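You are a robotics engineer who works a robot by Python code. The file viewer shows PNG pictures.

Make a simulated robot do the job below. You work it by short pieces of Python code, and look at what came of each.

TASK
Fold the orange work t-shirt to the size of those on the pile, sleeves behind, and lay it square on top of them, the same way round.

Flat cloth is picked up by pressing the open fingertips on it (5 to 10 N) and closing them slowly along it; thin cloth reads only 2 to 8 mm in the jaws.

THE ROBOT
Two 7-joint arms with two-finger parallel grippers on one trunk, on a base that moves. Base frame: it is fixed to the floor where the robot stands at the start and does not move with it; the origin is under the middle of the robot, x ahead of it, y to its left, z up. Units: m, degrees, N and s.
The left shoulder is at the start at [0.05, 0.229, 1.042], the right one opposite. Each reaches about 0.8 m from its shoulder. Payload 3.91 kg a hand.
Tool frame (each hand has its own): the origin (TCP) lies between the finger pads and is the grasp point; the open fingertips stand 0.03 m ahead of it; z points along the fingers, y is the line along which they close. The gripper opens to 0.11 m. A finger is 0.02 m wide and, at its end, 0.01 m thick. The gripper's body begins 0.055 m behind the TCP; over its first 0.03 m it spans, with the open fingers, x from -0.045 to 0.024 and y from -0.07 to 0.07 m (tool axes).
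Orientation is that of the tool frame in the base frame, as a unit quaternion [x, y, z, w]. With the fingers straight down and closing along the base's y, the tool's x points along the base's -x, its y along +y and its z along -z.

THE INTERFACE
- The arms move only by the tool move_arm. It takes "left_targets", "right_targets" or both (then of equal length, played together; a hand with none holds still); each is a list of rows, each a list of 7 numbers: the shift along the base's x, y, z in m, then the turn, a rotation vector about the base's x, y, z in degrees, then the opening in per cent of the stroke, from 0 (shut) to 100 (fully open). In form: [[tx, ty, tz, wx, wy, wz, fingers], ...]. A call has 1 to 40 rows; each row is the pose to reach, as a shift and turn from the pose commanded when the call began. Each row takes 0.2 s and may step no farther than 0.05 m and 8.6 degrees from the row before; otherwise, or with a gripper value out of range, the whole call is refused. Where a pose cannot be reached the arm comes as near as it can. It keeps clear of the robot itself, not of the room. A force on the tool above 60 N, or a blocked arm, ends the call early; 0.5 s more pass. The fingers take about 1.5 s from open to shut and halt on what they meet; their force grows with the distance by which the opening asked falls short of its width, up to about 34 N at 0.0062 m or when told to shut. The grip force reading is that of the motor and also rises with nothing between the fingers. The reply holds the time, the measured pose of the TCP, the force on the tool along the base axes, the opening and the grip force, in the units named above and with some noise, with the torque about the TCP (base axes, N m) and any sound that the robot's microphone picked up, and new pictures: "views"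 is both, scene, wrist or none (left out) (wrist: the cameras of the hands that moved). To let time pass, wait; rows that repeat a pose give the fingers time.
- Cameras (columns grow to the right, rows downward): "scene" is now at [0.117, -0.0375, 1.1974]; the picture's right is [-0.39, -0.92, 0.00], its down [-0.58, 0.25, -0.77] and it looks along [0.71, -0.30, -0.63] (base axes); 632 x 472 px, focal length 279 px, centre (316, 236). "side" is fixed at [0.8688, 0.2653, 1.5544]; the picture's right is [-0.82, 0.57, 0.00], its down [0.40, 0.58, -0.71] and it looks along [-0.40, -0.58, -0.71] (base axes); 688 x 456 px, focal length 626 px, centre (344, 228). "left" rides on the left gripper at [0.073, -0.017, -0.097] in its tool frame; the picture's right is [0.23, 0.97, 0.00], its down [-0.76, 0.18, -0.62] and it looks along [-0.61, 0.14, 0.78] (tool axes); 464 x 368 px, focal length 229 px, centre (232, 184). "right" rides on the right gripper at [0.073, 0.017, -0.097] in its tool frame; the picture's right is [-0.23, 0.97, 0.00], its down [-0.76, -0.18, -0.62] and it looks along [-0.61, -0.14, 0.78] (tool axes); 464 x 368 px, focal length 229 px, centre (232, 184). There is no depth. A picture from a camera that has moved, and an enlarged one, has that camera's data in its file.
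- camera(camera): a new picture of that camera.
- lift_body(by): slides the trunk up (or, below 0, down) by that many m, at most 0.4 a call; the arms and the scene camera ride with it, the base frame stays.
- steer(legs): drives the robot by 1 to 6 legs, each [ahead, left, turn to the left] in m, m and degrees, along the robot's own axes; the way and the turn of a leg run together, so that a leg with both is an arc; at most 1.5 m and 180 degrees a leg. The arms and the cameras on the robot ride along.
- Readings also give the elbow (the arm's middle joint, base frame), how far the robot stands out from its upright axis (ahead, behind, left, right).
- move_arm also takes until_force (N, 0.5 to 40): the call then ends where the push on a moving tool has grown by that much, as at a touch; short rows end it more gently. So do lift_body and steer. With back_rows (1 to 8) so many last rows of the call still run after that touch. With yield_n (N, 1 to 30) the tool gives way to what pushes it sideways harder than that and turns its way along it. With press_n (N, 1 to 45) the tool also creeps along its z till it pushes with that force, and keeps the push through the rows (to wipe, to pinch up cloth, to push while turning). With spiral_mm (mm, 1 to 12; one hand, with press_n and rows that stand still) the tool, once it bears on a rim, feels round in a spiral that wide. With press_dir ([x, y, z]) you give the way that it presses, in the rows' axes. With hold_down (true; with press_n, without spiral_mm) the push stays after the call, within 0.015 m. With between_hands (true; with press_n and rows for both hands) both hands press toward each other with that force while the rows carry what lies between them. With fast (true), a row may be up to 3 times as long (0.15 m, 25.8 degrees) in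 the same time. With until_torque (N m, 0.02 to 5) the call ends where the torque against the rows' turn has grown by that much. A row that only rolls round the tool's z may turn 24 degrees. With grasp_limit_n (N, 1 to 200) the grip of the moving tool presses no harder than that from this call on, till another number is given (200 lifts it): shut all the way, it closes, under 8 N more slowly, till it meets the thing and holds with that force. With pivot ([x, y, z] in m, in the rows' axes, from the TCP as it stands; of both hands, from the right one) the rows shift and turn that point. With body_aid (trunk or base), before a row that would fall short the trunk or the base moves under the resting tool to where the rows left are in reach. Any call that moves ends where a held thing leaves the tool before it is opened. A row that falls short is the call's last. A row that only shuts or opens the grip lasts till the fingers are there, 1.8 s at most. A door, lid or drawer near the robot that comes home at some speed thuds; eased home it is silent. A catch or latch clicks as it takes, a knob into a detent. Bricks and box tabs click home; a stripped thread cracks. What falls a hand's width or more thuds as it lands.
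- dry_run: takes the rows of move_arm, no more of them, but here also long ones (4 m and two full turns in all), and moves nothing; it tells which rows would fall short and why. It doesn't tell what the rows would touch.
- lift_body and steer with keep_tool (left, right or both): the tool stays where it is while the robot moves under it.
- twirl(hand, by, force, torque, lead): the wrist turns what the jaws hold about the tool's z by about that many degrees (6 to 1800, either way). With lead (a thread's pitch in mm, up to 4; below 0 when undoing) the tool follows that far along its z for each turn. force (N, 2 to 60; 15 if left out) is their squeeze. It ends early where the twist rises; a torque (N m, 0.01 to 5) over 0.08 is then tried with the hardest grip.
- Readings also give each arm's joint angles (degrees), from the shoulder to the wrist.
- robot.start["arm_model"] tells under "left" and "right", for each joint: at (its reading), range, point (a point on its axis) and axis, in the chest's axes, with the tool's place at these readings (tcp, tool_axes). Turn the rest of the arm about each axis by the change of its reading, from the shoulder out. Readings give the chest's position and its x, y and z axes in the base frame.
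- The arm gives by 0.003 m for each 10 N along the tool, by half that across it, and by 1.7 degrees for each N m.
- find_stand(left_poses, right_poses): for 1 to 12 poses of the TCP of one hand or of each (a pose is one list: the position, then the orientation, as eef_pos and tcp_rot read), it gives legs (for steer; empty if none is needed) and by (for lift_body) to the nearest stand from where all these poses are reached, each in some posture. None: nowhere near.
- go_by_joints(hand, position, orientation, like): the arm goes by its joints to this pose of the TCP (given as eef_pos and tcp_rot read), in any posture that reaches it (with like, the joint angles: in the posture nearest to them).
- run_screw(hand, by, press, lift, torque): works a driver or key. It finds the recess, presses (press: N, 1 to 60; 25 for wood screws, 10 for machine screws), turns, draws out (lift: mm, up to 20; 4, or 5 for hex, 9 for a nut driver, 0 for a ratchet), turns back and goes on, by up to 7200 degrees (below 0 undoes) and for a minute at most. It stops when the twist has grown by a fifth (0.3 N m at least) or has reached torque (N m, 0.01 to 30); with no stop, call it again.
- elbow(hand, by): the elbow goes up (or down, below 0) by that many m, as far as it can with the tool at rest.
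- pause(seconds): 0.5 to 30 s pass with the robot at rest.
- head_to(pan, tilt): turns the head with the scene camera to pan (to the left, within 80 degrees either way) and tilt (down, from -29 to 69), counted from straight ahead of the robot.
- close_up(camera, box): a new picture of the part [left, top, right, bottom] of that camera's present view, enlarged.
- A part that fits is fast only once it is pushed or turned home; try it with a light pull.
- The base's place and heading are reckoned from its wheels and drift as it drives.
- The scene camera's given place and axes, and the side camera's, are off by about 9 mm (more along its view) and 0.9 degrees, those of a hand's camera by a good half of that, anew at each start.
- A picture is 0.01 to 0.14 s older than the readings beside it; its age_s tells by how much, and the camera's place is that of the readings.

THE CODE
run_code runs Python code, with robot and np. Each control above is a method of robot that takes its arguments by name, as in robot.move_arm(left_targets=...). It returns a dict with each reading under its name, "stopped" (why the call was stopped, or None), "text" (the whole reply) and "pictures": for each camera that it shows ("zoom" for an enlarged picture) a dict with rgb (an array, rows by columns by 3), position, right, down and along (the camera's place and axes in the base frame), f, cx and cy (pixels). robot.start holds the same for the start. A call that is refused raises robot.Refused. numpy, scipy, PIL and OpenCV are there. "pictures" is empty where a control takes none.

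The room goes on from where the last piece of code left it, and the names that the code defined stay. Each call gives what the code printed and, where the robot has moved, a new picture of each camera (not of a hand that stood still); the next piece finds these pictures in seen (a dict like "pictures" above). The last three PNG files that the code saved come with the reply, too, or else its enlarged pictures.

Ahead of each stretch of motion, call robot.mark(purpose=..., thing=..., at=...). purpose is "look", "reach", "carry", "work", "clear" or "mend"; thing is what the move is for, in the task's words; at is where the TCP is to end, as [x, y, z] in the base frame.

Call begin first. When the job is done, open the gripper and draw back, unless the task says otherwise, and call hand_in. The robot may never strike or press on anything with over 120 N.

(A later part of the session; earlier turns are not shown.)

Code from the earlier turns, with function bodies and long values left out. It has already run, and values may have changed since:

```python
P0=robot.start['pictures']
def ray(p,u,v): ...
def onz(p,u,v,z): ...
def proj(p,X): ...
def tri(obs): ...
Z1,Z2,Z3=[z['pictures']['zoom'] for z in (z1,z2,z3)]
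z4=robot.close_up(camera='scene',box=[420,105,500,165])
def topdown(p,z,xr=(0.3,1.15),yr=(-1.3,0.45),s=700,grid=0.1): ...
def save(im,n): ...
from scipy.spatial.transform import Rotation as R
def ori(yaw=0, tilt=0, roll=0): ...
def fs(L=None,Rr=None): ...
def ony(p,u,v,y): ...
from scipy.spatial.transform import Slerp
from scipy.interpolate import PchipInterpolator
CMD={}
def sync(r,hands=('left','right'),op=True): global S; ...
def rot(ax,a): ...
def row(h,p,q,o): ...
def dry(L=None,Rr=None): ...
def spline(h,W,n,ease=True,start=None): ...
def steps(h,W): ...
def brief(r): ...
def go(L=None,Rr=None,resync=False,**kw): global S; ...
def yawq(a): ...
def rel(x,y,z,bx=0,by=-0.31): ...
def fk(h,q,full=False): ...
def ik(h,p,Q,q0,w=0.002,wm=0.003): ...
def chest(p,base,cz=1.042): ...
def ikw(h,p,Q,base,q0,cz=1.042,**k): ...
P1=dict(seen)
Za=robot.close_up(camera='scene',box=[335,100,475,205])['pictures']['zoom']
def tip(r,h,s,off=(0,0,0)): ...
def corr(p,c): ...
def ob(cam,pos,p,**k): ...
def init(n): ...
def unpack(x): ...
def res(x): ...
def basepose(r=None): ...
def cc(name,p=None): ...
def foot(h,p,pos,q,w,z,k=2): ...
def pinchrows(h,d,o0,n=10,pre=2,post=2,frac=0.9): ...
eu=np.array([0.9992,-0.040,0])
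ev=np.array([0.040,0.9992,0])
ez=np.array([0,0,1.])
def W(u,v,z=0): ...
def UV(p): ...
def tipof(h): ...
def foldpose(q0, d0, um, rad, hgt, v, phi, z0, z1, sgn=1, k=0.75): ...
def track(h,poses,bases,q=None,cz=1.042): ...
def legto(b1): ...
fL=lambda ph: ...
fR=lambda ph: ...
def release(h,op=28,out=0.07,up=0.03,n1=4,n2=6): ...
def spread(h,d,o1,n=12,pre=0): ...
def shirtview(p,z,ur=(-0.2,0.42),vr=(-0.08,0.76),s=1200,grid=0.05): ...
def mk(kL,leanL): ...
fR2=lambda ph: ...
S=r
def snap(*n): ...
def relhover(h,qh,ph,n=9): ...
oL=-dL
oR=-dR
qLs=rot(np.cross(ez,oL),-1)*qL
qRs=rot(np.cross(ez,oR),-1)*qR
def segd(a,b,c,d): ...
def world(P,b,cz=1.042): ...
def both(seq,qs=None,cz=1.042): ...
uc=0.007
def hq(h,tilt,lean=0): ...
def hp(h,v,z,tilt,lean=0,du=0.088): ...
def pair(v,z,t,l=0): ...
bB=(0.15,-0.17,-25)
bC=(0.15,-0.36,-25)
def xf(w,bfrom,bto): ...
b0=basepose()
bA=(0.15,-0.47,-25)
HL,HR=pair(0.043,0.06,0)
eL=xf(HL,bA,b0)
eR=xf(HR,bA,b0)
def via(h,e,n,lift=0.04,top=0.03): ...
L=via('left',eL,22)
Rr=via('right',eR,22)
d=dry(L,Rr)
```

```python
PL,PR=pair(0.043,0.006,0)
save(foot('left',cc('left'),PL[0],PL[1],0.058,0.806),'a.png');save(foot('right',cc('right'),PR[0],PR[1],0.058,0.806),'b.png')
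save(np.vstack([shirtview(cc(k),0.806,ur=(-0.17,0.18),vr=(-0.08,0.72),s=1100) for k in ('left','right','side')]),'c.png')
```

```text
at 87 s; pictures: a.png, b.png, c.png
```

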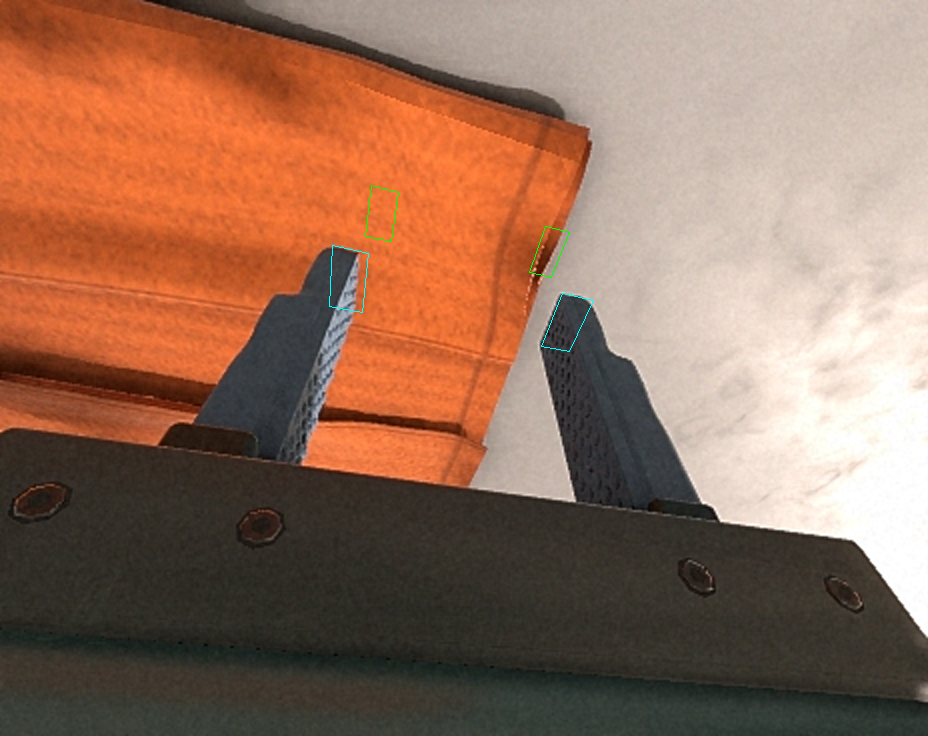

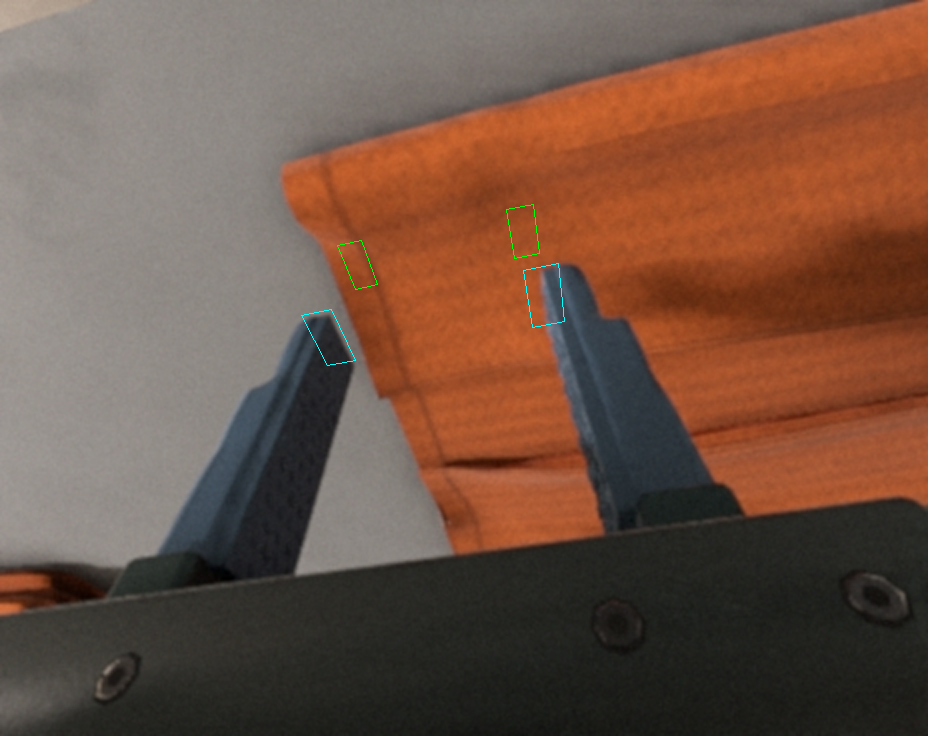

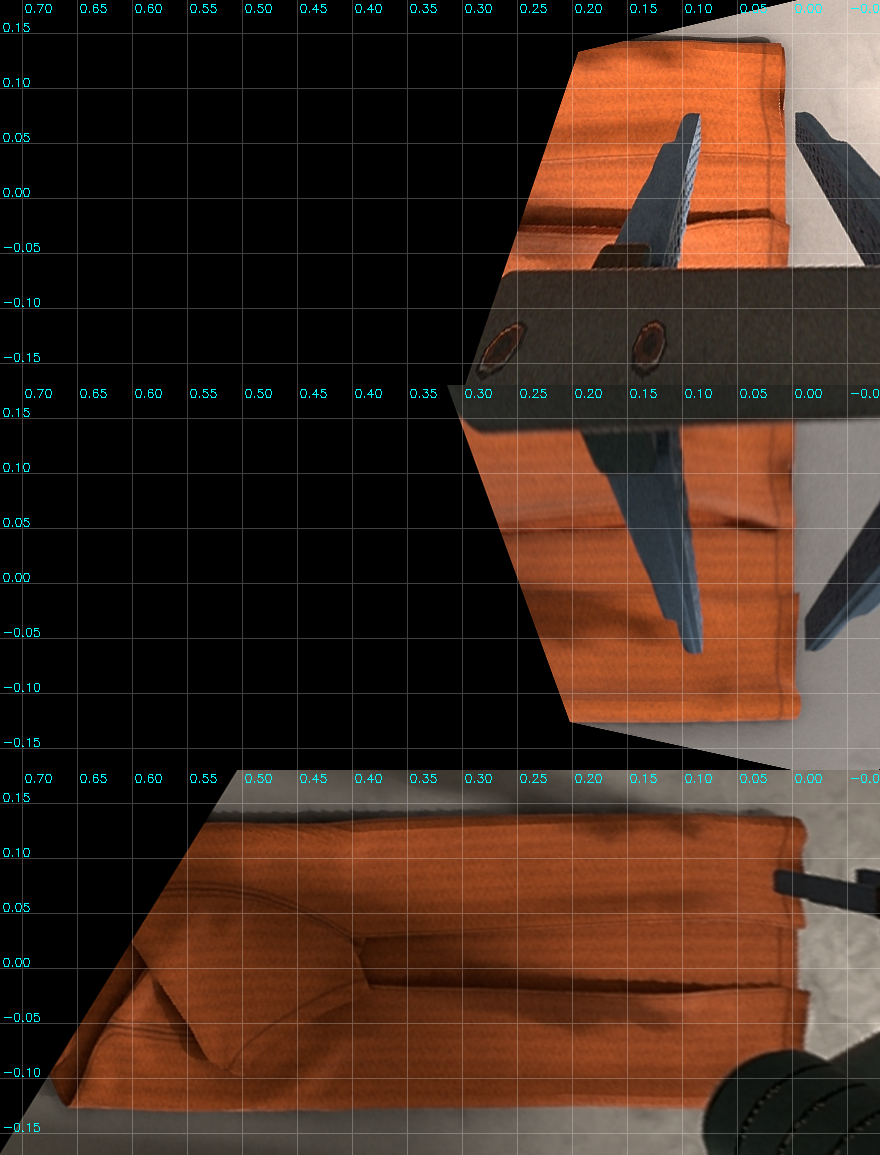

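```python
PL=hp('left',0.053,0.011,0); PR=hp('right',0.045,0.009,0); PL[2]=PR[2]=53
L=spline('left',[PL],5); Rr=spline('right',[PR],5)
r=go(L,Rr)
robot.mark(purpose='work',thing='orange t-shirt, pinch the hem',at=list(PL[0]+ev*0.025))
r=go([CMD['left']]*5,[CMD['right']]*5,press_n=8,resync=True)
r=go(pinchrows('left',ev,53,n=12,pre=1,frac=0.85),pinchrows('right',ev,53,n=12,pre=1,frac=0.85),press_n=8,resync=True)
print(UV(tipof('left')),UV(tipof('right')))
```

```text
left err 0.0008 0.3
right err 0.0006 0.4
t 88.1 stopped None base [0.1502, -0.472, -24.6] chest [0.1499, -0.4696, 1.0419]
left [0.677, -0.5419, 0.841] F [0.4, 0.6, 0.7] w 0.0584 gf 0.1 J [100.4, 32.8, -107.0, 88.5, -80.9, 79.0, 76.2] el [0.598, -0.2571, 1.0851]
right [0.501, -0.5431, 0.8387] F [0.1, 0.3, 0.0] w 0.0584 gf 0.0 J [99.4, 0.8, -101.1, 97.9, -82.2, 78.2, -107.0] el [0.384, -0.8131, 1.088]
wall 2.7
["left joints allow a turn about the tool's z of: [240.0, -110.0]", "right joints allow a turn about the tool's z of: [300.0, -60.0]"]
left err 0.0052 0.5
right err 0.0075 0.4
t 89.3 stopped None base [0.1502, -0.472, -24.6] chest [0.1489, -0.4693, 1.0419]
left [0.6769, -0.5429, 0.8358] F [0.5, 0.7, 7.5] w 0.0574 gf 0.1 J [99.7, 32.7, -107.1, 88.4, -81.5, 78.2, 76.3] el [0.5982, -0.2571, 1.082]
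right [0.5008, -0.5426, 0.8316] F [-0.4, -0.3, 8.6] w 0.0574 gf 0.0 J [98.6, 0.5, -101.8, 97.7, -83.1, 77.6, -106.8] el [0.3847, -0.812, 1.084]
wall 6.4
["left joints allow a turn about the tool's z of: [240.0, -110.0]", "right joints allow a turn about the tool's z of: [300.0, -60.0]"]
left err 0.0016 0.5
right err 0.0013 0.0
t 92.5 stopped None base [0.1502, -0.472, -24.6] chest [0.1489, -0.4696, 1.0418]
left [0.6776, -0.5197, 0.8356] F [-0.4, -2.2, 9.3] w 0.0079 gf 18.7 J [100.2, 36.8, -107.4, 91.8, -82.1, 78.3, 75.2] el [0.5959, -0.2351, 1.0821]
right [0.5017, -0.5191, 0.832] F [0.9, -2.0, 6.9] w 0.0083 gf 18.1 J [98.3, -3.5, -101.1, 94.9, -82.7, 78.1, -105.5] el [0.3929, -0.791, 1.0829]
wall 18.1
["left joints allow a turn about the tool's z of: [240.0, -100.0]", "right joints allow a turn about the tool's z of: [290.0, -60.0]"]
[0.0948 0.0758 0.0056] [-0.081   0.0694  0.002 ]
at 93 s; pictures: scene, right, left, side
```

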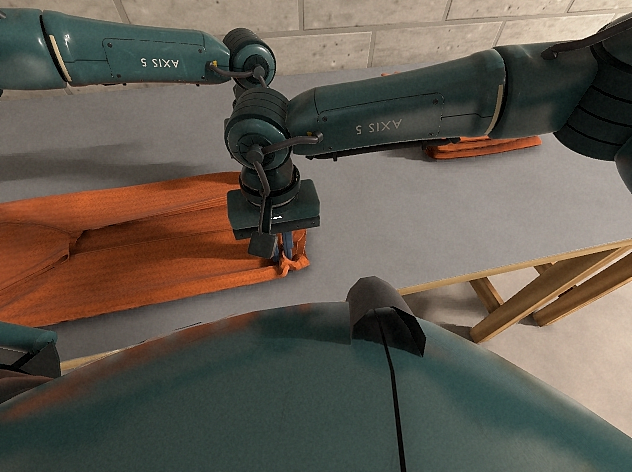

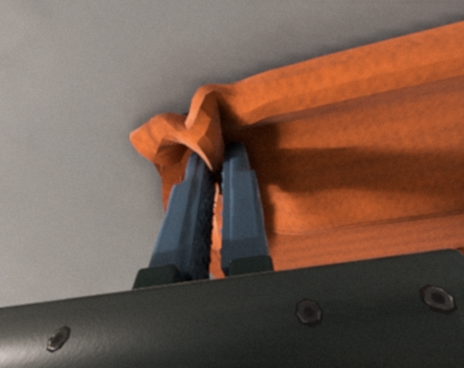

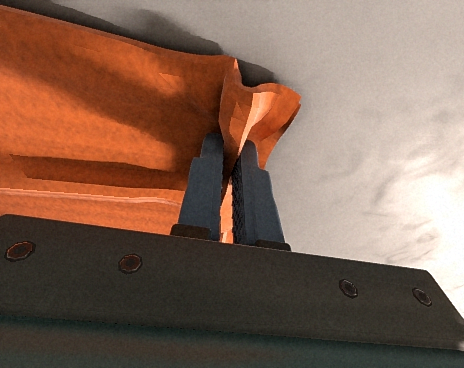

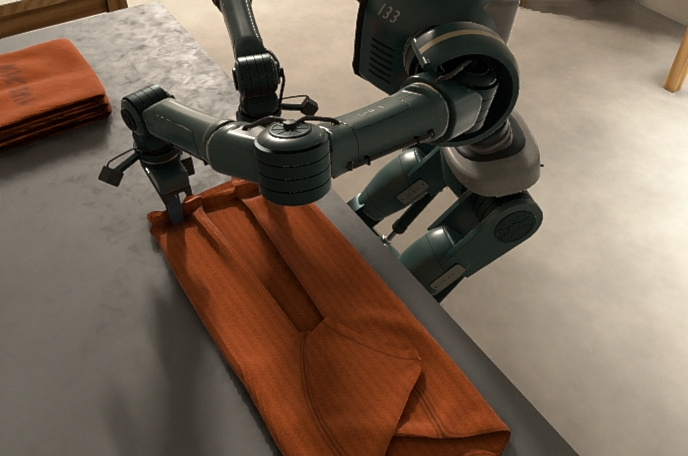

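```python
CMD['left'][2]=0;CMD['right'][2]=0
def hp2(h,v,z,t):
    return hp(h,v+(0.0065 if h=='left' else 0),z+(0.0035 if h=='left' else 0),t)
def pair2(v,z,t): return hp2('left',v,z,t),hp2('right',v,z,t)
def path2(K,n,f=None):
    f=f or pair2
    K=np.array(K,float); d=np.r_[0,np.cumsum(np.maximum(np.linalg.norm(np.diff(K[:,:2],axis=0),axis=1)/0.05,np.abs(np.diff(K[:,2]))/8.6))]; d/=d[-1]
    t=np.arange(1,n+1)/n; t=0.5*t+0.5*(3*t*t-2*t**3)
    P=PchipInterpolator(d,K)(t); X=[f(*p) for p in P]
    return [x[0] for x in X],[x[1] for x in X]
L,Rr=path2([(0.0694,0.002,0),(0.064,0.025,0),(0.0,0.075,4),(-0.09,0.14,10),(-0.11,0.175,15)],17)
print(steps('left',L),steps('right',Rr)); d=dry(L,Rr); print(d)
robot.mark(purpose='work',thing='orange t-shirt, fold the hem up to the shoulders',at=list(hp2('left',0.36,0.03,35)[0]))
if 'every row' in d: r=go(L,Rr)
```

```text
(np.float64(0.019), np.float64(1.55)) (np.float64(0.019), np.float64(1.55))
every row is in reach
left err 0.0047 0.6
right err 0.0038 0.4
t 96.4 stopped None base [0.1502, -0.472, -24.6] chest [0.1499, -0.4696, 1.0422]
left [0.6715, -0.6896, 1.0031] F [0.7, 1.0, -0.1] w 0.0073 gf 17.2 J [107.7, 12.6, -92.9, 61.8, -70.7, 85.1, 73.0] el [0.5771, -0.3611, 1.135]
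right [0.4953, -0.6899, 1.0003] F [-0.8, 0.8, -0.2] w 0.0079 gf 17.2 J [118.3, 17.3, -96.5, 98.8, -70.7, 101.0, -123.4] el [0.3113, -0.876, 1.184]
wall 31.2
["left joints allow a turn about the tool's z of: [240.0, -100.0]", "right joints allow a turn about the tool's z of: [330.0, -50.0]"]
at 96 s; pictures: scene, right, left, side
```

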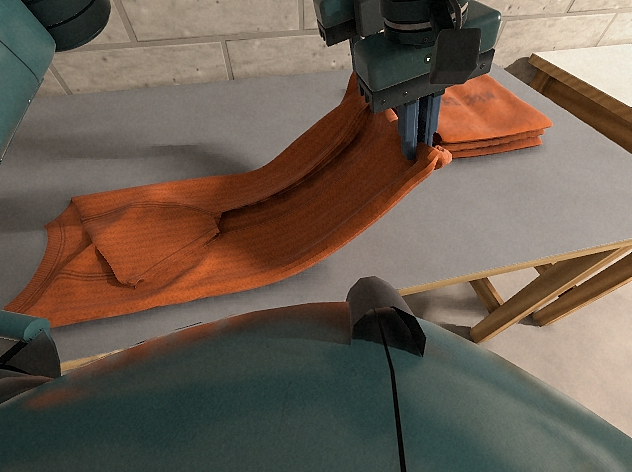

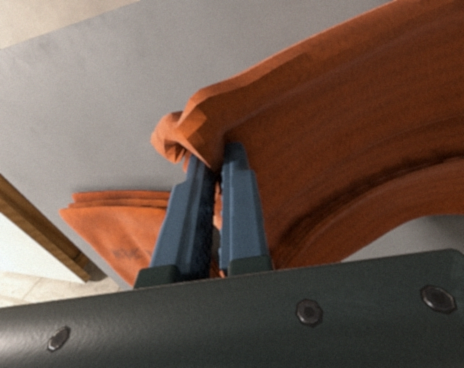

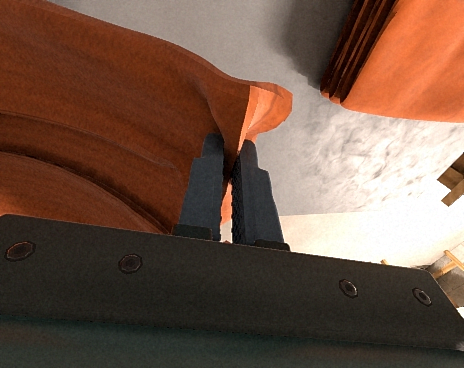

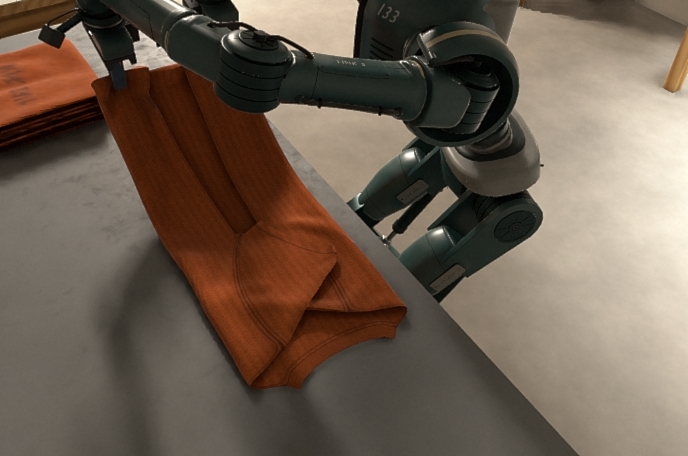

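```python
save(np.vstack([shirtview(cc(k),0.807,ur=(-0.19,0.2),vr=(-0.05,0.55),s=1400) for k in ('scene','side')]),'c.png')
for n,uv in dict(far=(250,385),near=(407,307),cf=(301,387),cn=(394,339)).items(): print(n,UV(onz(cc('side'),*uv,0.808)))
sync(S,op=False); print(UV(tipof('left')),UV(tipof('right')))
```

```text
far [0.1257 0.4243 0.008 ]
near [-0.1291  0.4285  0.008 ]
cf [0.0692 0.4627 0.008 ]
cn [-0.0801  0.465   0.008 ]
[ 0.0953 -0.1016  0.1741] [-0.0809 -0.1091  0.1713]
at 96 s; pictures: c.png
```

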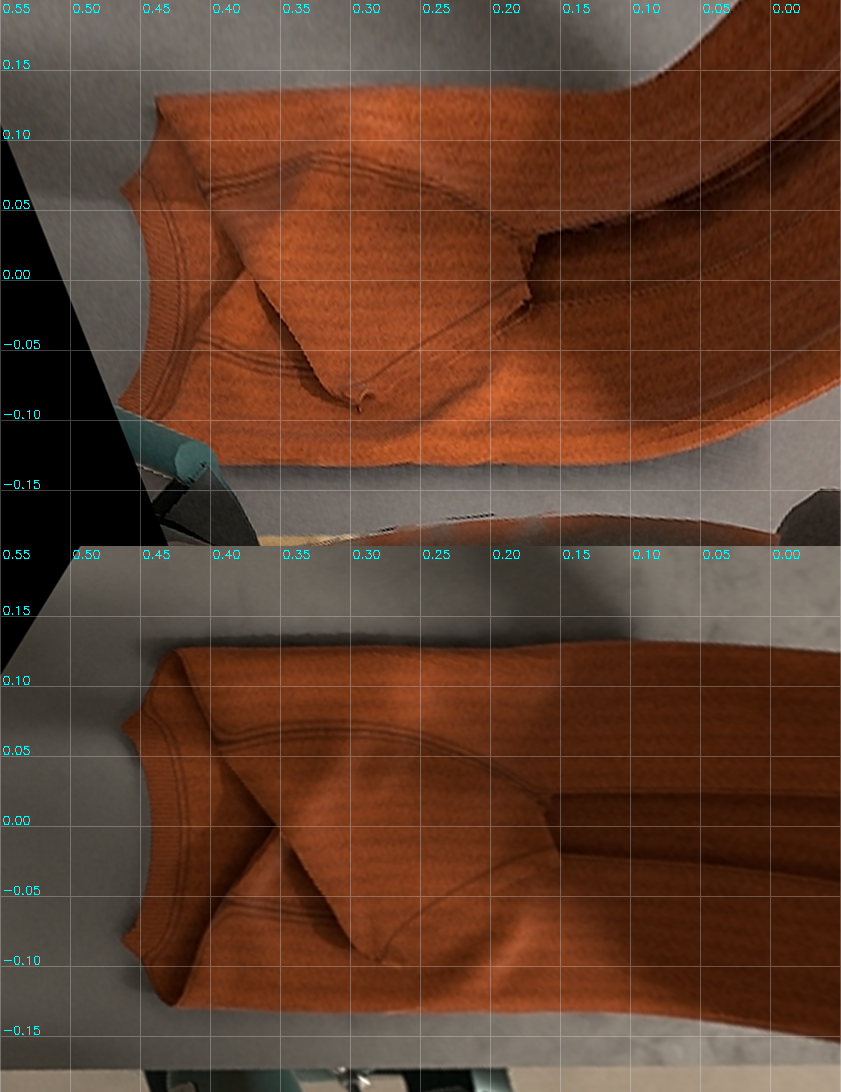

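```python
A0=cc('scene',Z1);A1=cc('scene',Za); Z4=z4['pictures']['zoom']
for n,a,b in [('top corner',(59,123),(45,135)),('neck pt',(99,114),(82,128)),('lower corner',(68,146),(50,151)),('2nd top',(37,166),(35,162)),('3rd lower',(55,228),(51,200))]:
    X,e=tri([(cc('scene',Z4),*a),(A1,*b)]); print(n,X,e,[onz(A1,*b,z).round(3) for z in (0.85,0.842)])
save(topdown(A1,0.851,xr=(0.6,1.08),yr=(-1.25,-0.8),s=1600,grid=0.05),'a.png')
save(topdown(cc('side',P0['side']),0.851,xr=(0.6,1.08),yr=(-1.25,-0.8),s=1600,grid=0.05),'b.png')
```

```text
top corner [ 0.9525 -0.8692  0.8611] [0.0004, 0.0004] [array([ 0.982, -0.887,  0.85 ]), array([ 1.002, -0.9  ,  0.842])]
neck pt [ 0.9783 -0.92    0.852 ] [0.0001, 0.0001] [array([ 0.983, -0.923,  0.85 ]), array([ 1.004, -0.937,  0.842])]
lower corner [ 0.9412 -0.8677  0.8531] [0.0002, 0.0002] [array([ 0.948, -0.872,  0.85 ]), array([ 0.968, -0.884,  0.842])]
2nd top [ 0.9516 -0.8612  0.8416] [0.0002, 0.0002] [array([ 0.932, -0.849,  0.85 ]), array([ 0.951, -0.861,  0.842])]
3rd lower [ 0.9393 -0.8711  0.8138] [0.0002, 0.0002] [array([ 0.861, -0.822,  0.85 ]), array([ 0.879, -0.833,  0.842])]
at 96 s; pictures: a.png, b.png
```

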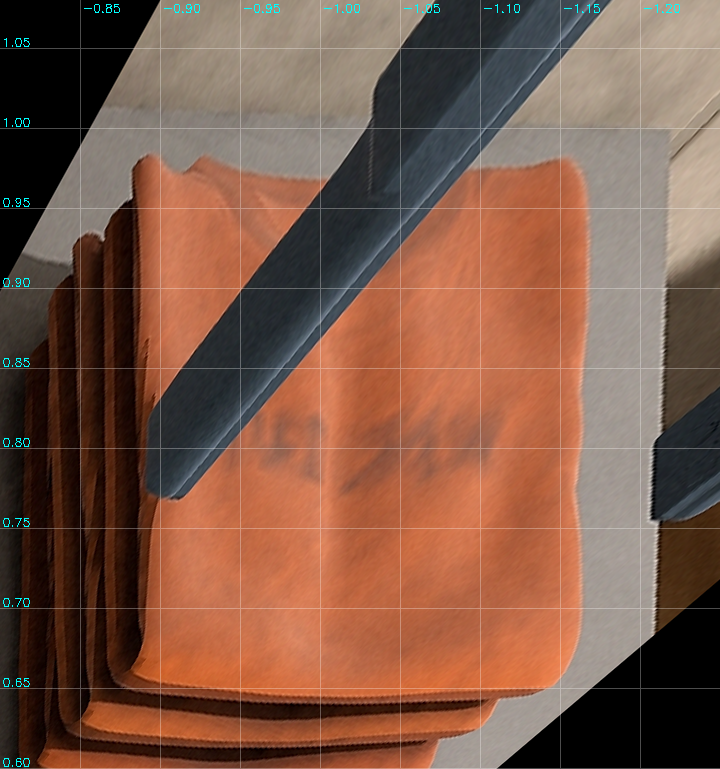

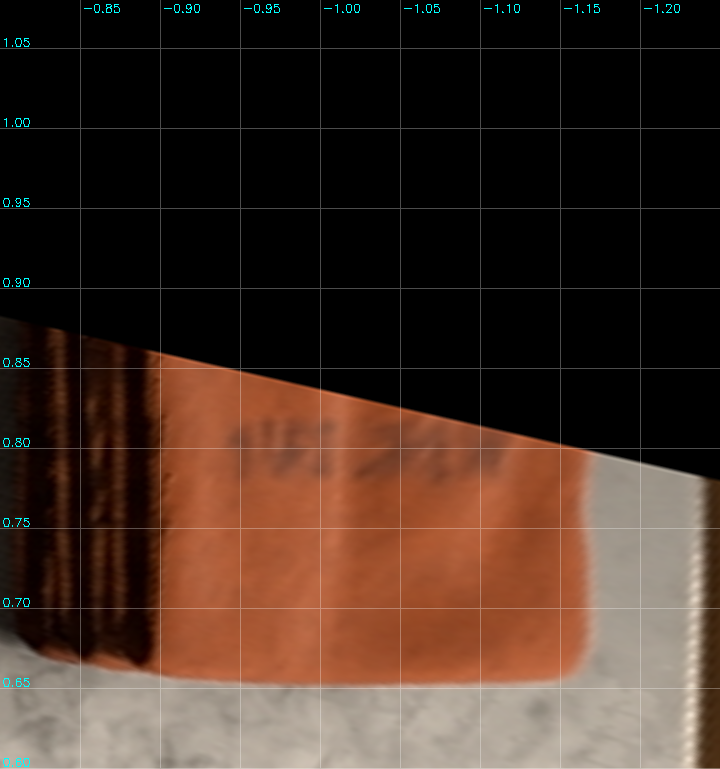

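```python
b0=basepose(); ride=0.335
bB=(b0[0]+ride*ev[0],b0[1]+ride*ev[1],b0[2])
both([('up',b0,*pair2(-0.055,0.208,22)),('ride',bB,*pair2(-0.055+ride,0.208,22)),('mid',bB,*pair2(0.34,0.12,30)),('down',bB,*pair2(0.3775,0.028,40)),('rel',bB,*pair2(0.42,0.05,30)),('stroke',bB,*pair2(0.40,0.01,0))])
L,Rr=path2([(-0.109,0.171,15),(-0.085,0.19,18),(-0.055,0.208,22)],5)
print(dry(L,Rr))
```

```text
up l [109, 27, -87, 76, -70, 83, 74] e0.000 el[0.59, -0.28, 1.14] | r [126, 4, -98, 91, -65, 104, -121] e0.000 el[0.33, -0.81, 1.22] |  arms 0.167 chest 0.333
ride l [109, 27, -87, 76, -70, 84, 74] e0.000 el[0.6, 0.05, 1.14] | r [127, 4, -98, 91, -65, 104, -121] e0.000 el[0.34, -0.47, 1.23] |  arms 0.170 chest 0.332
mid l [97, 45, -87, 96, -75, 69, 72] e0.000 el[0.6, 0.14, 1.07] | r [118, -11, -102, 88, -71, 103, -110] e0.000 el[0.39, -0.4, 1.18] |  arms 0.166 chest 0.295
down l [82, 58, -88, 103, -76, 50, 61] e0.000 el[0.57, 0.21, 1.02] | r [96, -22, -102, 80, -91, 114, -104] e0.006 el[0.42, -0.36, 1.07] |  arms 0.170 chest 0.286
rel l [92, 60, -92, 104, -76, 62, 63] e0.000 el[0.57, 0.21, 1.05] | r [94, -22, -93, 79, -93, 114, -103] e0.008 el[0.42, -0.36, 1.06] |  arms 0.171 chest 0.286
stroke l [96, 37, -100, 91, -85, 84, 76] e0.000 el[0.61, 0.1, 1.07] | r [84, -1, -86, 96, -96, 94, -106] e0.000 el[0.4, -0.47, 1.01] |  arms 0.171 chest 0.318
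every row is in reach
at 97 s; pictures: scene, side
```

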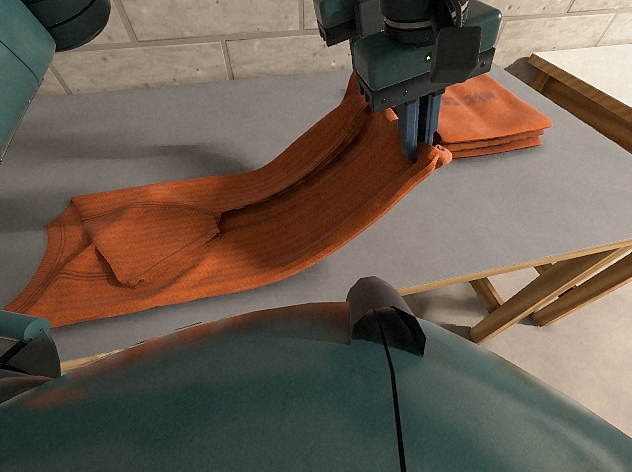

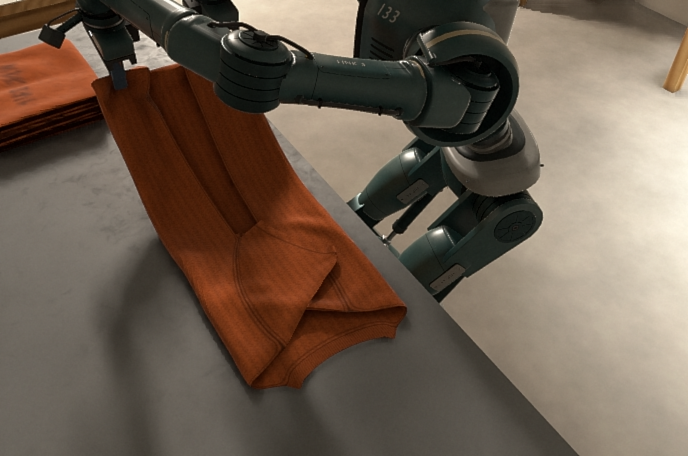

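```python
L,Rr=path2([(-0.109,0.171,15),(-0.08,0.195,18),(-0.04,0.222,22)],5)
r=go(L,Rr)
b0=basepose(); ride=0.30
bB=(b0[0]+ride*ev[0],b0[1]+ride*ev[1],b0[2])
r=robot.steer(legs=[legto(bB)]); sync(r,op=False); brief(r); print(basepose())
print(UV(tipof('left')),UV(tipof('right')))
```

```text
left err 0.0003 0.4
right err 0.0005 0.4
t 98.3 stopped None base [0.1502, -0.4721, -24.6] chest [0.1499, -0.4698, 1.0413]
left [0.674, -0.6176, 1.0533] F [0.4, 0.5, -0.4] w 0.0073 gf 16.8 J [111.1, 28.7, -88.3, 76.4, -67.6, 84.5, 73.0] el [0.5839, -0.2729, 1.1429]
right [0.4975, -0.6176, 1.0498] F [-1.4, 0.9, -0.1] w 0.0076 gf 16.3 J [133.0, 1.0, -102.6, 88.0, -58.2, 101.0, -124.0] el [0.3141, -0.7822, 1.25]
wall 10.9
["left joints allow a turn about the tool's z of: [240.0, -120.0]", "right joints allow a turn about the tool's z of: [190.0, -50.0]"]
t 101.6 stopped None base [0.1628, -0.1665, -24.9] chest [0.164, -0.1694, 1.0415]
left [0.6882, -0.3191, 1.0534] F [0.6, 0.4, 0.0] w 0.0073 gf 16.4 J [111.1, 28.6, -88.3, 76.3, -67.6, 84.6, 73.0] el [0.5991, 0.025, 1.1431]
right [0.5117, -0.3186, 1.0502] F [-1.2, 1.1, -0.1] w 0.0076 gf 17.1 J [132.9, 1.1, -102.5, 87.9, -58.3, 101.1, -124.1] el [0.327, -0.4829, 1.249]
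(0.164, -0.1694, -24.955624958871102)
[0.097  0.2655 0.2256] [-0.0792  0.2593  0.2223]
at 102 s; pictures: scene, right, left, side
```

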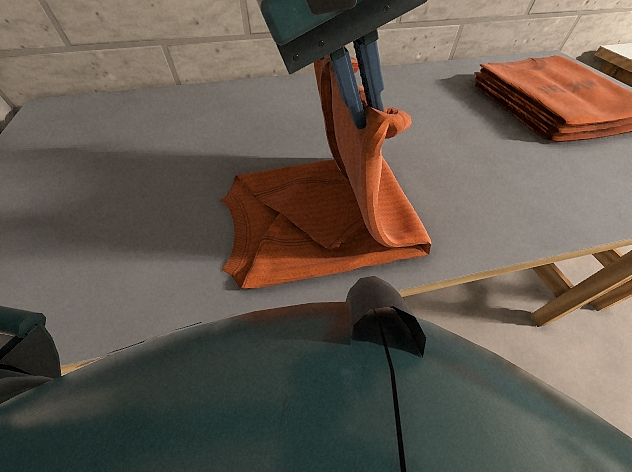

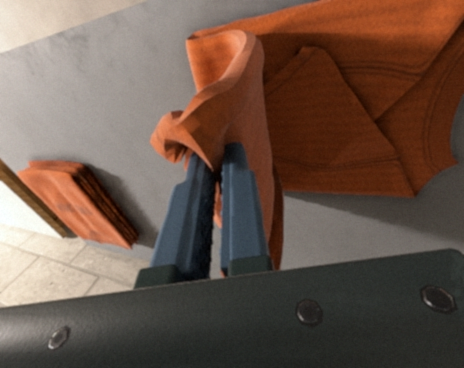

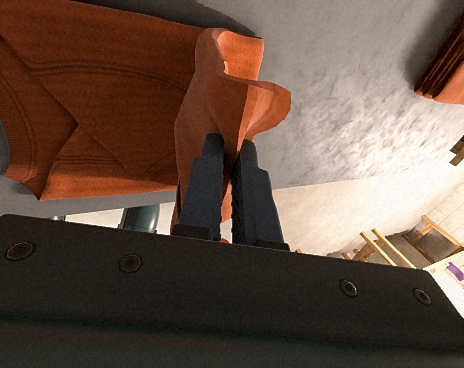

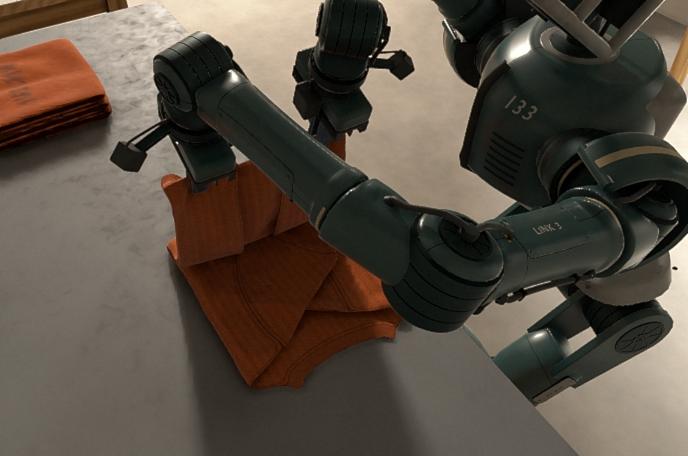

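```python
Zq=robot.close_up(camera='scene',box=[200,90,460,300])['pictures']['zoom']
print('near fold',tri([(cc('scene'),430,250),(cc('right'),187,40)]), UV(onz(cc('scene'),430,250,0.81)),UV(onz(cc('right'),187,40,0.81)))
print('far fold',UV(onz(cc('left'),263,38,0.81)),UV(onz(cc('side'),168,242,0.815)))
print('shoulder',UV(onz(cc('scene'),241,289,0.806)),UV(onz(cc('scene'),236,176,0.808)),UV(onz(cc('side'),250,385,0.808)),'collar',UV(onz(cc('scene'),222,267,0.806)),UV(onz(cc('scene'),222,201,0.806)),UV(onz(cc('right'),414,196,0.808)),UV(onz(cc('left'),41,199,0.808)))
```

```text
near fold (array([ 0.4605, -0.4516,  0.8119]), [0.0031, 0.0031]) [-0.1247  0.1377  0.01  ] [-0.1249  0.1305  0.01  ]
far fold [0.1376 0.1393 0.01  ] [0.1259 0.1224 0.015 ]
shoulder [-0.1262  0.4412  0.006 ] [0.1279 0.4347 0.008 ] [0.1257 0.4243 0.008 ] collar [-0.0817  0.4675  0.006 ] [0.0644 0.4642 0.006 ] [0.1285 0.4348 0.008 ] [-0.1252  0.4415  0.008 ]
at 102 s; pictures: 174_zoom.png
```

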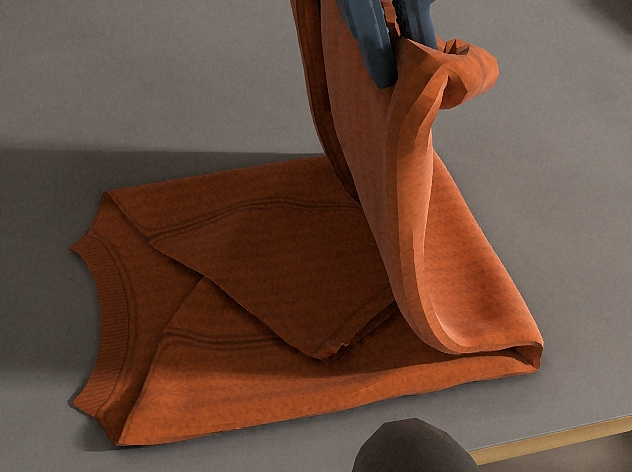

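```python
L,Rr=path2([(0.2593,0.2223,22),(0.19,0.255,28),(0.12,0.27,34),(0.075,0.262,38)],11)
print(steps('left',L),steps('right',Rr)); d=dry(L,Rr); print(d)
robot.mark(purpose='mend',thing='orange t-shirt, roll the cross fold back to the middle',at=list(L[-1][0]))
if 'every row' in d:
    r=go(L,Rr)
    Zq=robot.close_up(camera='scene',box=[200,60,500,300])['pictures']['zoom']
```

```text
(np.float64(0.0213), np.float64(1.82)) (np.float64(0.0213), np.float64(1.82))
every row is in reach
left err 0.0006 0.2
right err 0.0006 0.1
t 104.8 stopped None base [0.1628, -0.1663, -24.9] chest [0.164, -0.1692, 1.0412]
left [0.6787, -0.496, 1.0886] F [0.3, 1.1, -0.1] w 0.0069 gf 16.0 J [108.6, 0.9, -83.3, 43.1, -67.6, 73.0, 67.4] el [0.565, -0.1201, 1.1419]
right [0.5024, -0.495, 1.0853] F [-2.6, 1.6, -0.2] w 0.0073 gf 15.6 J [142.8, 16.0, -120.1, 95.5, -70.0, 102.8, -142.9] el [0.257, -0.5408, 1.2761]
wall 19.5
["left joints allow a turn about the tool's z of: [240.0, -110.0]", "right joints allow a turn about the tool's z of: [320.0, -30.0]"]
at 105 s; pictures: scene, right, left, side, 177_zoom.png
```

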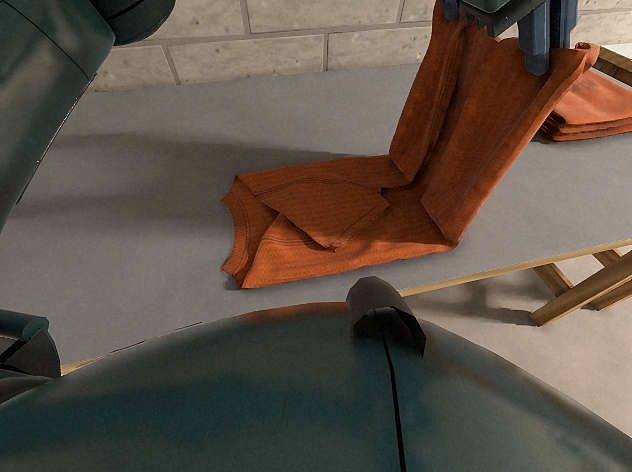

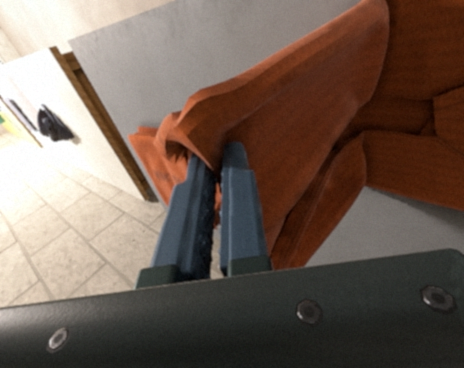

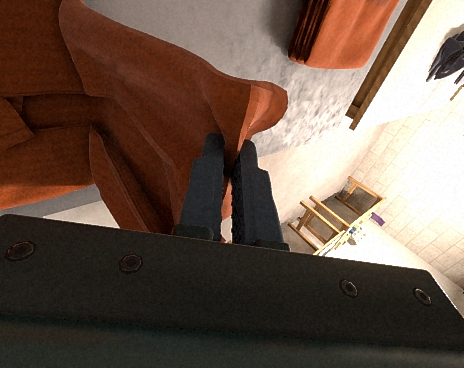

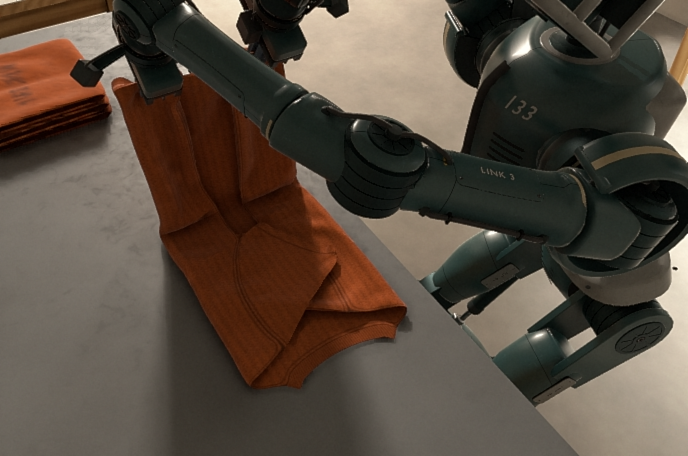

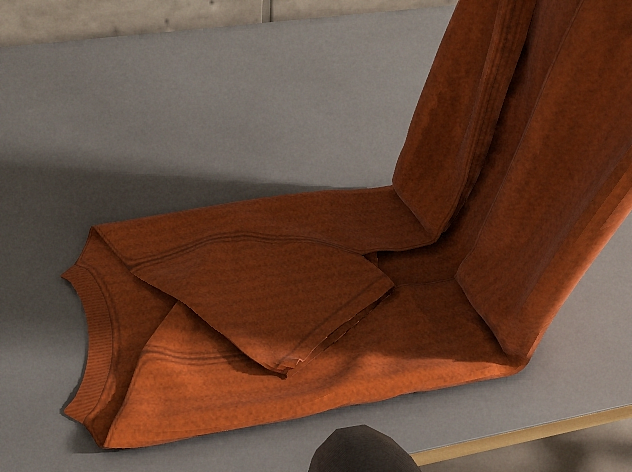

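```python
print(UV(onz(cc('scene'),456,246,0.815)),UV(onz(cc('side'),161,236,0.815)))
L,Rr=path2([(0.075,0.262,38),(0.16,0.24,35),(0.26,0.16,32),(0.335,0.085,30),(0.372,0.035,30)],18)
print(steps('left',L),steps('right',Rr)); d=dry(L,Rr); print(d)
robot.mark(purpose='work',thing='orange t-shirt, fold the hem up to the shoulders',at=list(L[-1][0]))
if 'every row' in d:
    r=go(L,Rr)
    Zq=robot.close_up(camera='scene',box=[200,100,480,310])['pictures']['zoom']
```

```text
[-0.1295  0.0964  0.015 ] [0.1308 0.1035 0.015 ]
(np.float64(0.0273), np.float64(0.68)) (np.float64(0.0273), np.float64(0.68))
every row is in reach
left err 0.0009 0.2
right err 0.0004 0.2
t 110.0 stopped None base [0.1628, -0.1663, -24.9] chest [0.1639, -0.1693, 1.0417]
left [0.6898, -0.2024, 0.8641] F [0.6, 0.5, 0.0] w 0.0073 gf 16.4 J [91.1, 57.9, -93.8, 103.9, -77.8, 59.5, 64.7] el [0.577, 0.1689, 1.0439]
right [0.5149, -0.202, 0.861] F [-2.0, 1.0, 0.2] w 0.0073 gf 15.8 J [99.3, -23.4, -100.3, 77.9, -85.5, 107.4, -103.7] el [0.4199, -0.386, 1.0829]
wall 35.4
["left joints allow a turn about the tool's z of: [230.0, -110.0]", "right joints allow a turn about the tool's z of: [270.0, -60.0]"]
at 110 s; pictures: scene, right, left, side, 181_zoom.png
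```

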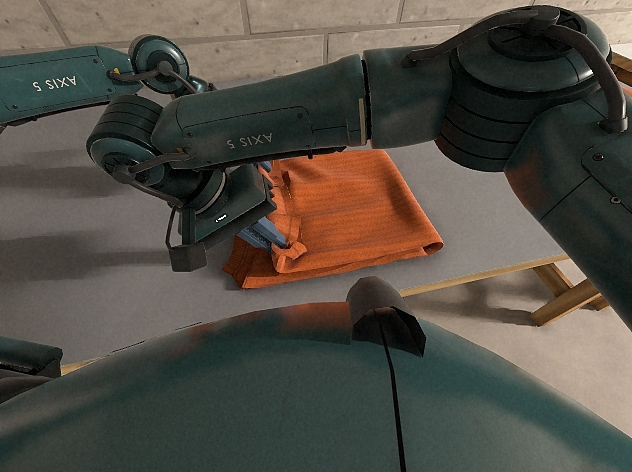

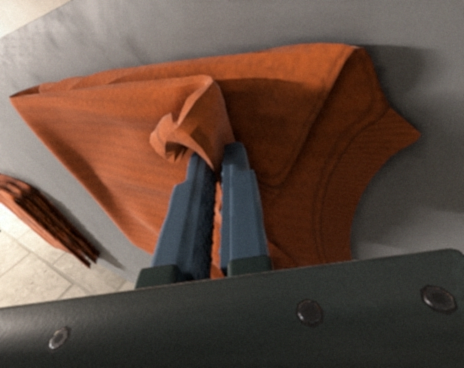

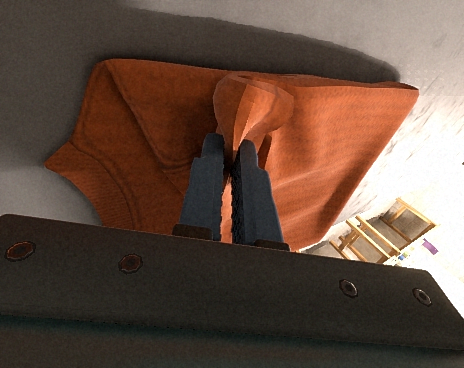

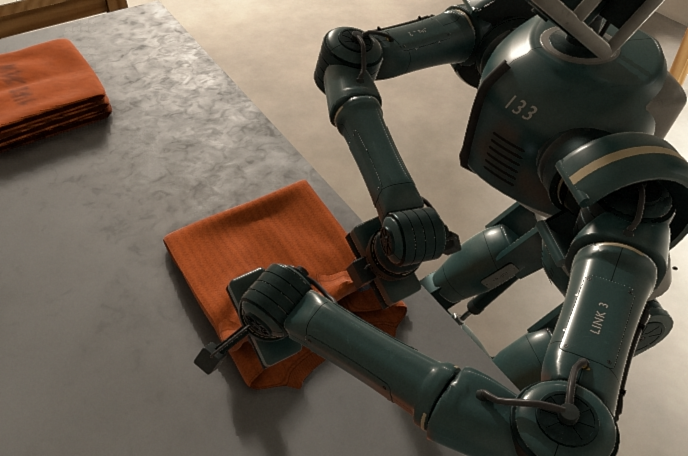

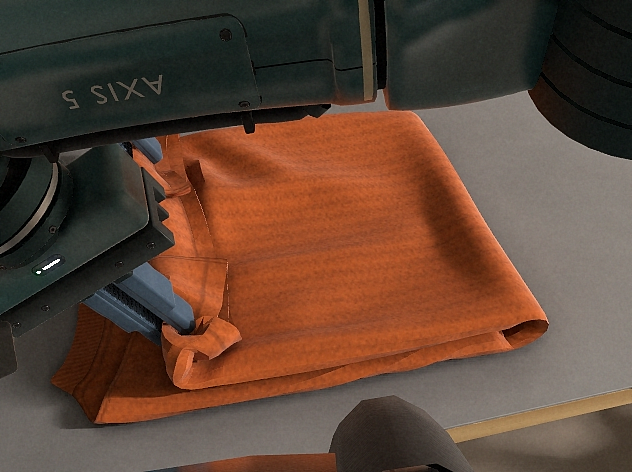

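```python
print(UV(onz(cc('scene'),443,244,0.815)),UV(onz(cc('side'),164,237,0.818)),UV(onz(cc('side'),307,181,0.818)))
uc=0.001
def seq2(K):
    L=[];Rr=[]
    for v,z,t,o in K:
        a,b=pair2(v,z,t); a[2]=b[2]=o; L.append(a);Rr.append(b)
    return L,Rr
K=[(0.374,0.032,30,0),(0.375,0.030,30,0),(0.372,0.032,30,12),(0.369,0.034,29,22),(0.367,0.036,28,32),(0.372,0.044,25,34),(0.378,0.056,21,34),(0.378,0.068,16,34),(0.368,0.078,11,28),(0.35,0.082,6,19),(0.33,0.080,2,10),(0.315,0.074,0,2),(0.31,0.07,-1,2)]
L,Rr=seq2(K); print(steps('left',L),steps('right',Rr)); d=dry(L,Rr); print(d)
robot.mark(purpose='clear',thing='orange t-shirt, hem',at=list(L[-1][0]))
if 'every row' in d:
    r=go(L,Rr)
    Zq=robot.close_up(camera='scene',box=[200,100,480,310])['pictures']['zoom']
```

```text
[-0.1212  0.1146  0.015 ] [0.1279 0.1113 0.018 ] [-0.1372  0.1128  0.018 ]
(np.float64(0.0222), np.float64(5.0)) (np.float64(0.0222), np.float64(5.0))
every row is in reach
left err 0.0009 0.3
right err 0.0005 0.2
t 113.1 stopped None base [0.1628, -0.1663, -24.9] chest [0.1638, -0.1693, 1.0407]
left [0.6809, -0.2797, 0.9029] F [0.7, 0.4, 0.6] w 0.0026 gf 0.0 J [102.1, 26.5, -98.5, 82.8, -79.1, 89.6, 77.9] el [0.6109, 0.0078, 1.0979]
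right [0.5053, -0.2787, 0.8999] F [0.1, 0.4, -0.1] w 0.002 gf 0.1 J [99.0, 9.1, -89.9, 102.6, -80.6, 88.7, -109.3] el [0.377, -0.554, 1.0889]
wall 15.4
["left joints allow a turn about the tool's z of: [250.0, -110.0]", "right joints allow a turn about the tool's z of: [330.0, -60.0]"]
at 113 s; pictures: scene, right, left, side, 185_zoom.png
```

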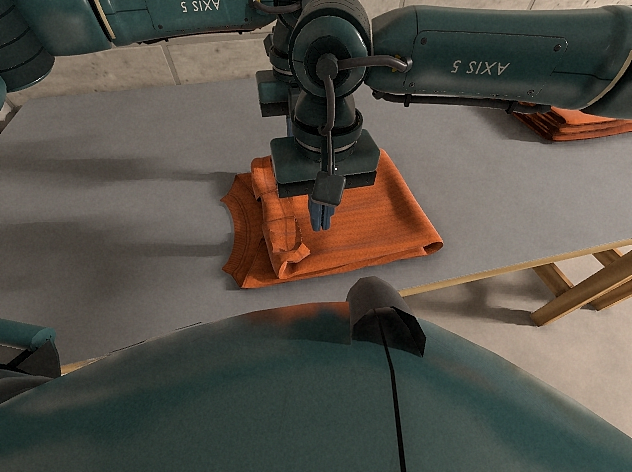

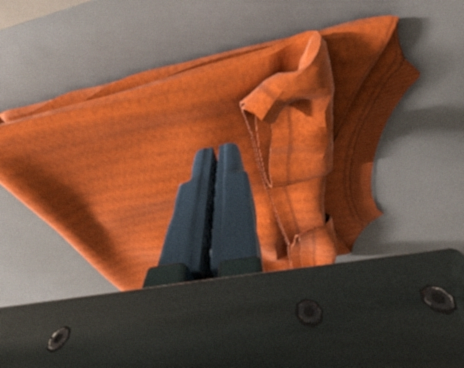

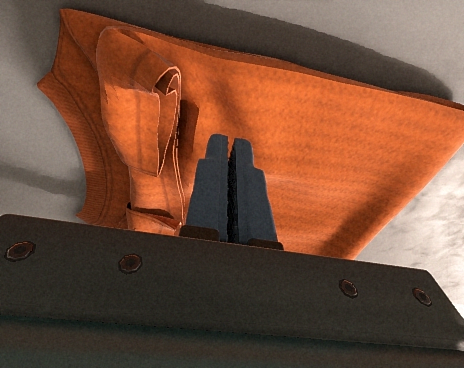

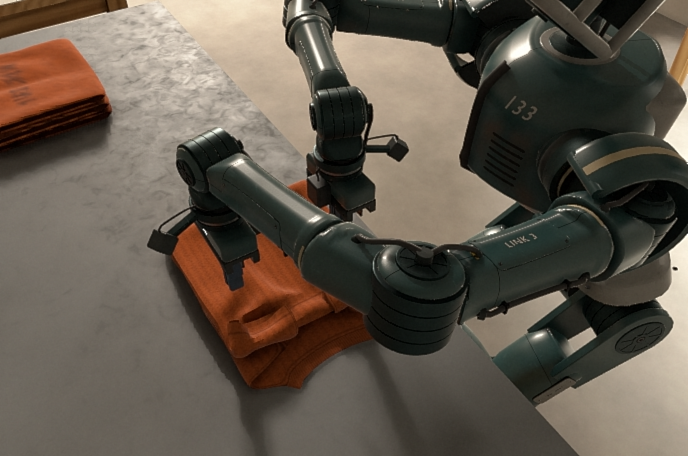

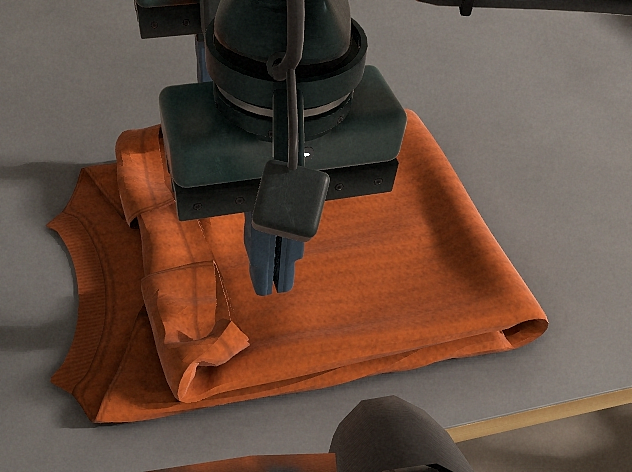

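```python
for a,b in [((240,104),(248,343)),((270,186),(214,262)),((318,32),(183,402))]:
    X,e=tri([(cc('right'),*a),(cc('scene',Zq),*b)]); print(UV(X),e)
for uv in [(177,68),(158,177),(178,150),(100,40)]: print([UV(onz(cc('left'),*uv,z)) for z in (0.82,0.83)])
save(np.vstack([shirtview(cc(k),0.822,ur=(-0.17,0.17),vr=(0.08,0.5),s=1500) for k in ('left','right')]),'c.png')
```

```text
[-0.1043  0.3315  0.0339] [0.0013, 0.0013]
[-0.0286  0.3421  0.0343] [0.0001, 0.0001]
[-0.1355  0.3824  0.0303] [0.0012, 0.0012]
[array([0.1146, 0.3622, 0.02  ]), array([0.1171, 0.3603, 0.03  ])]
[array([0.0146, 0.3724, 0.02  ]), array([0.0228, 0.37  , 0.03  ])]
[array([0.0489, 0.3561, 0.02  ]), array([0.0551, 0.3546, 0.03  ])]
[array([0.1199, 0.4129, 0.02  ]), array([0.1221, 0.4082, 0.03  ])]
at 113 s; pictures: c.png
```

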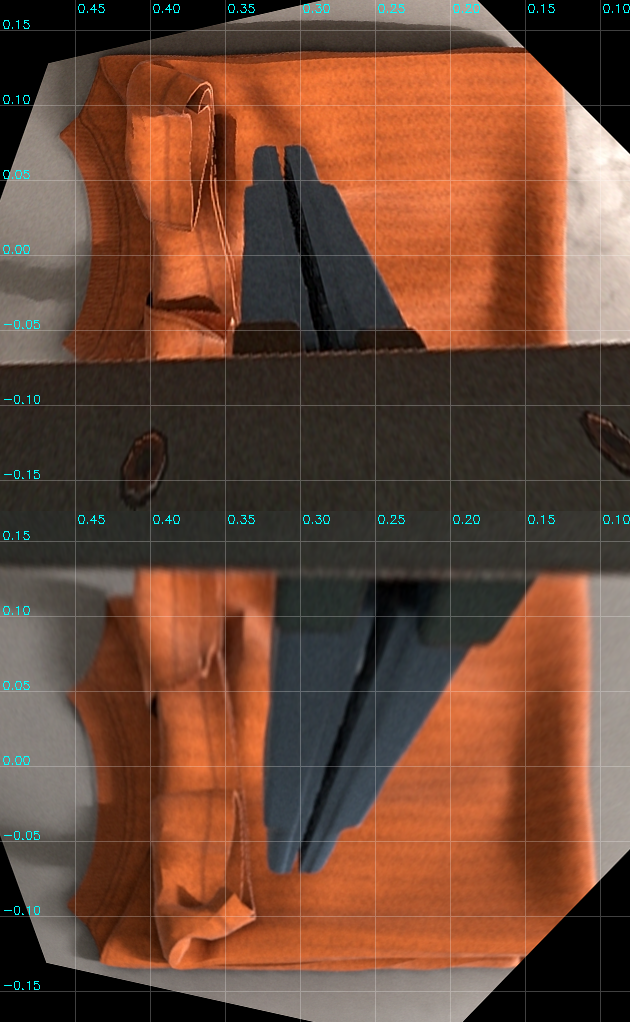

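```python
def hp3(h,v,z,t,o):
    a=hp(h,v+(0.014 if h=='left' else 0),z+(0.0035 if h=='left' else 0),t,du=0.085); a[2]=o; return a
K=[(0.312,0.058),(0.315,0.04),(0.318,0.025),(0.323,0.016),(0.327,0.013)]
L=[hp3('left',v,z,-1,2) for v,z in K]; Rr=[hp3('right',v,z,-1,2) for v,z in K]
print(L[-1][1].apply([0,1,0]),Rr[-1][1].apply([0,1,0]))
robot.mark(purpose='work',thing='orange t-shirt, stroke the hem flat',at=list(L[-1][0]+ev*0.05))
print(dry(L,Rr))
```

```text
[-0.0401257  -0.99904221 -0.01745241] [0.0401257  0.99904221 0.01745241]
every row is in reach
at 113 s; pictures: scene, side
```

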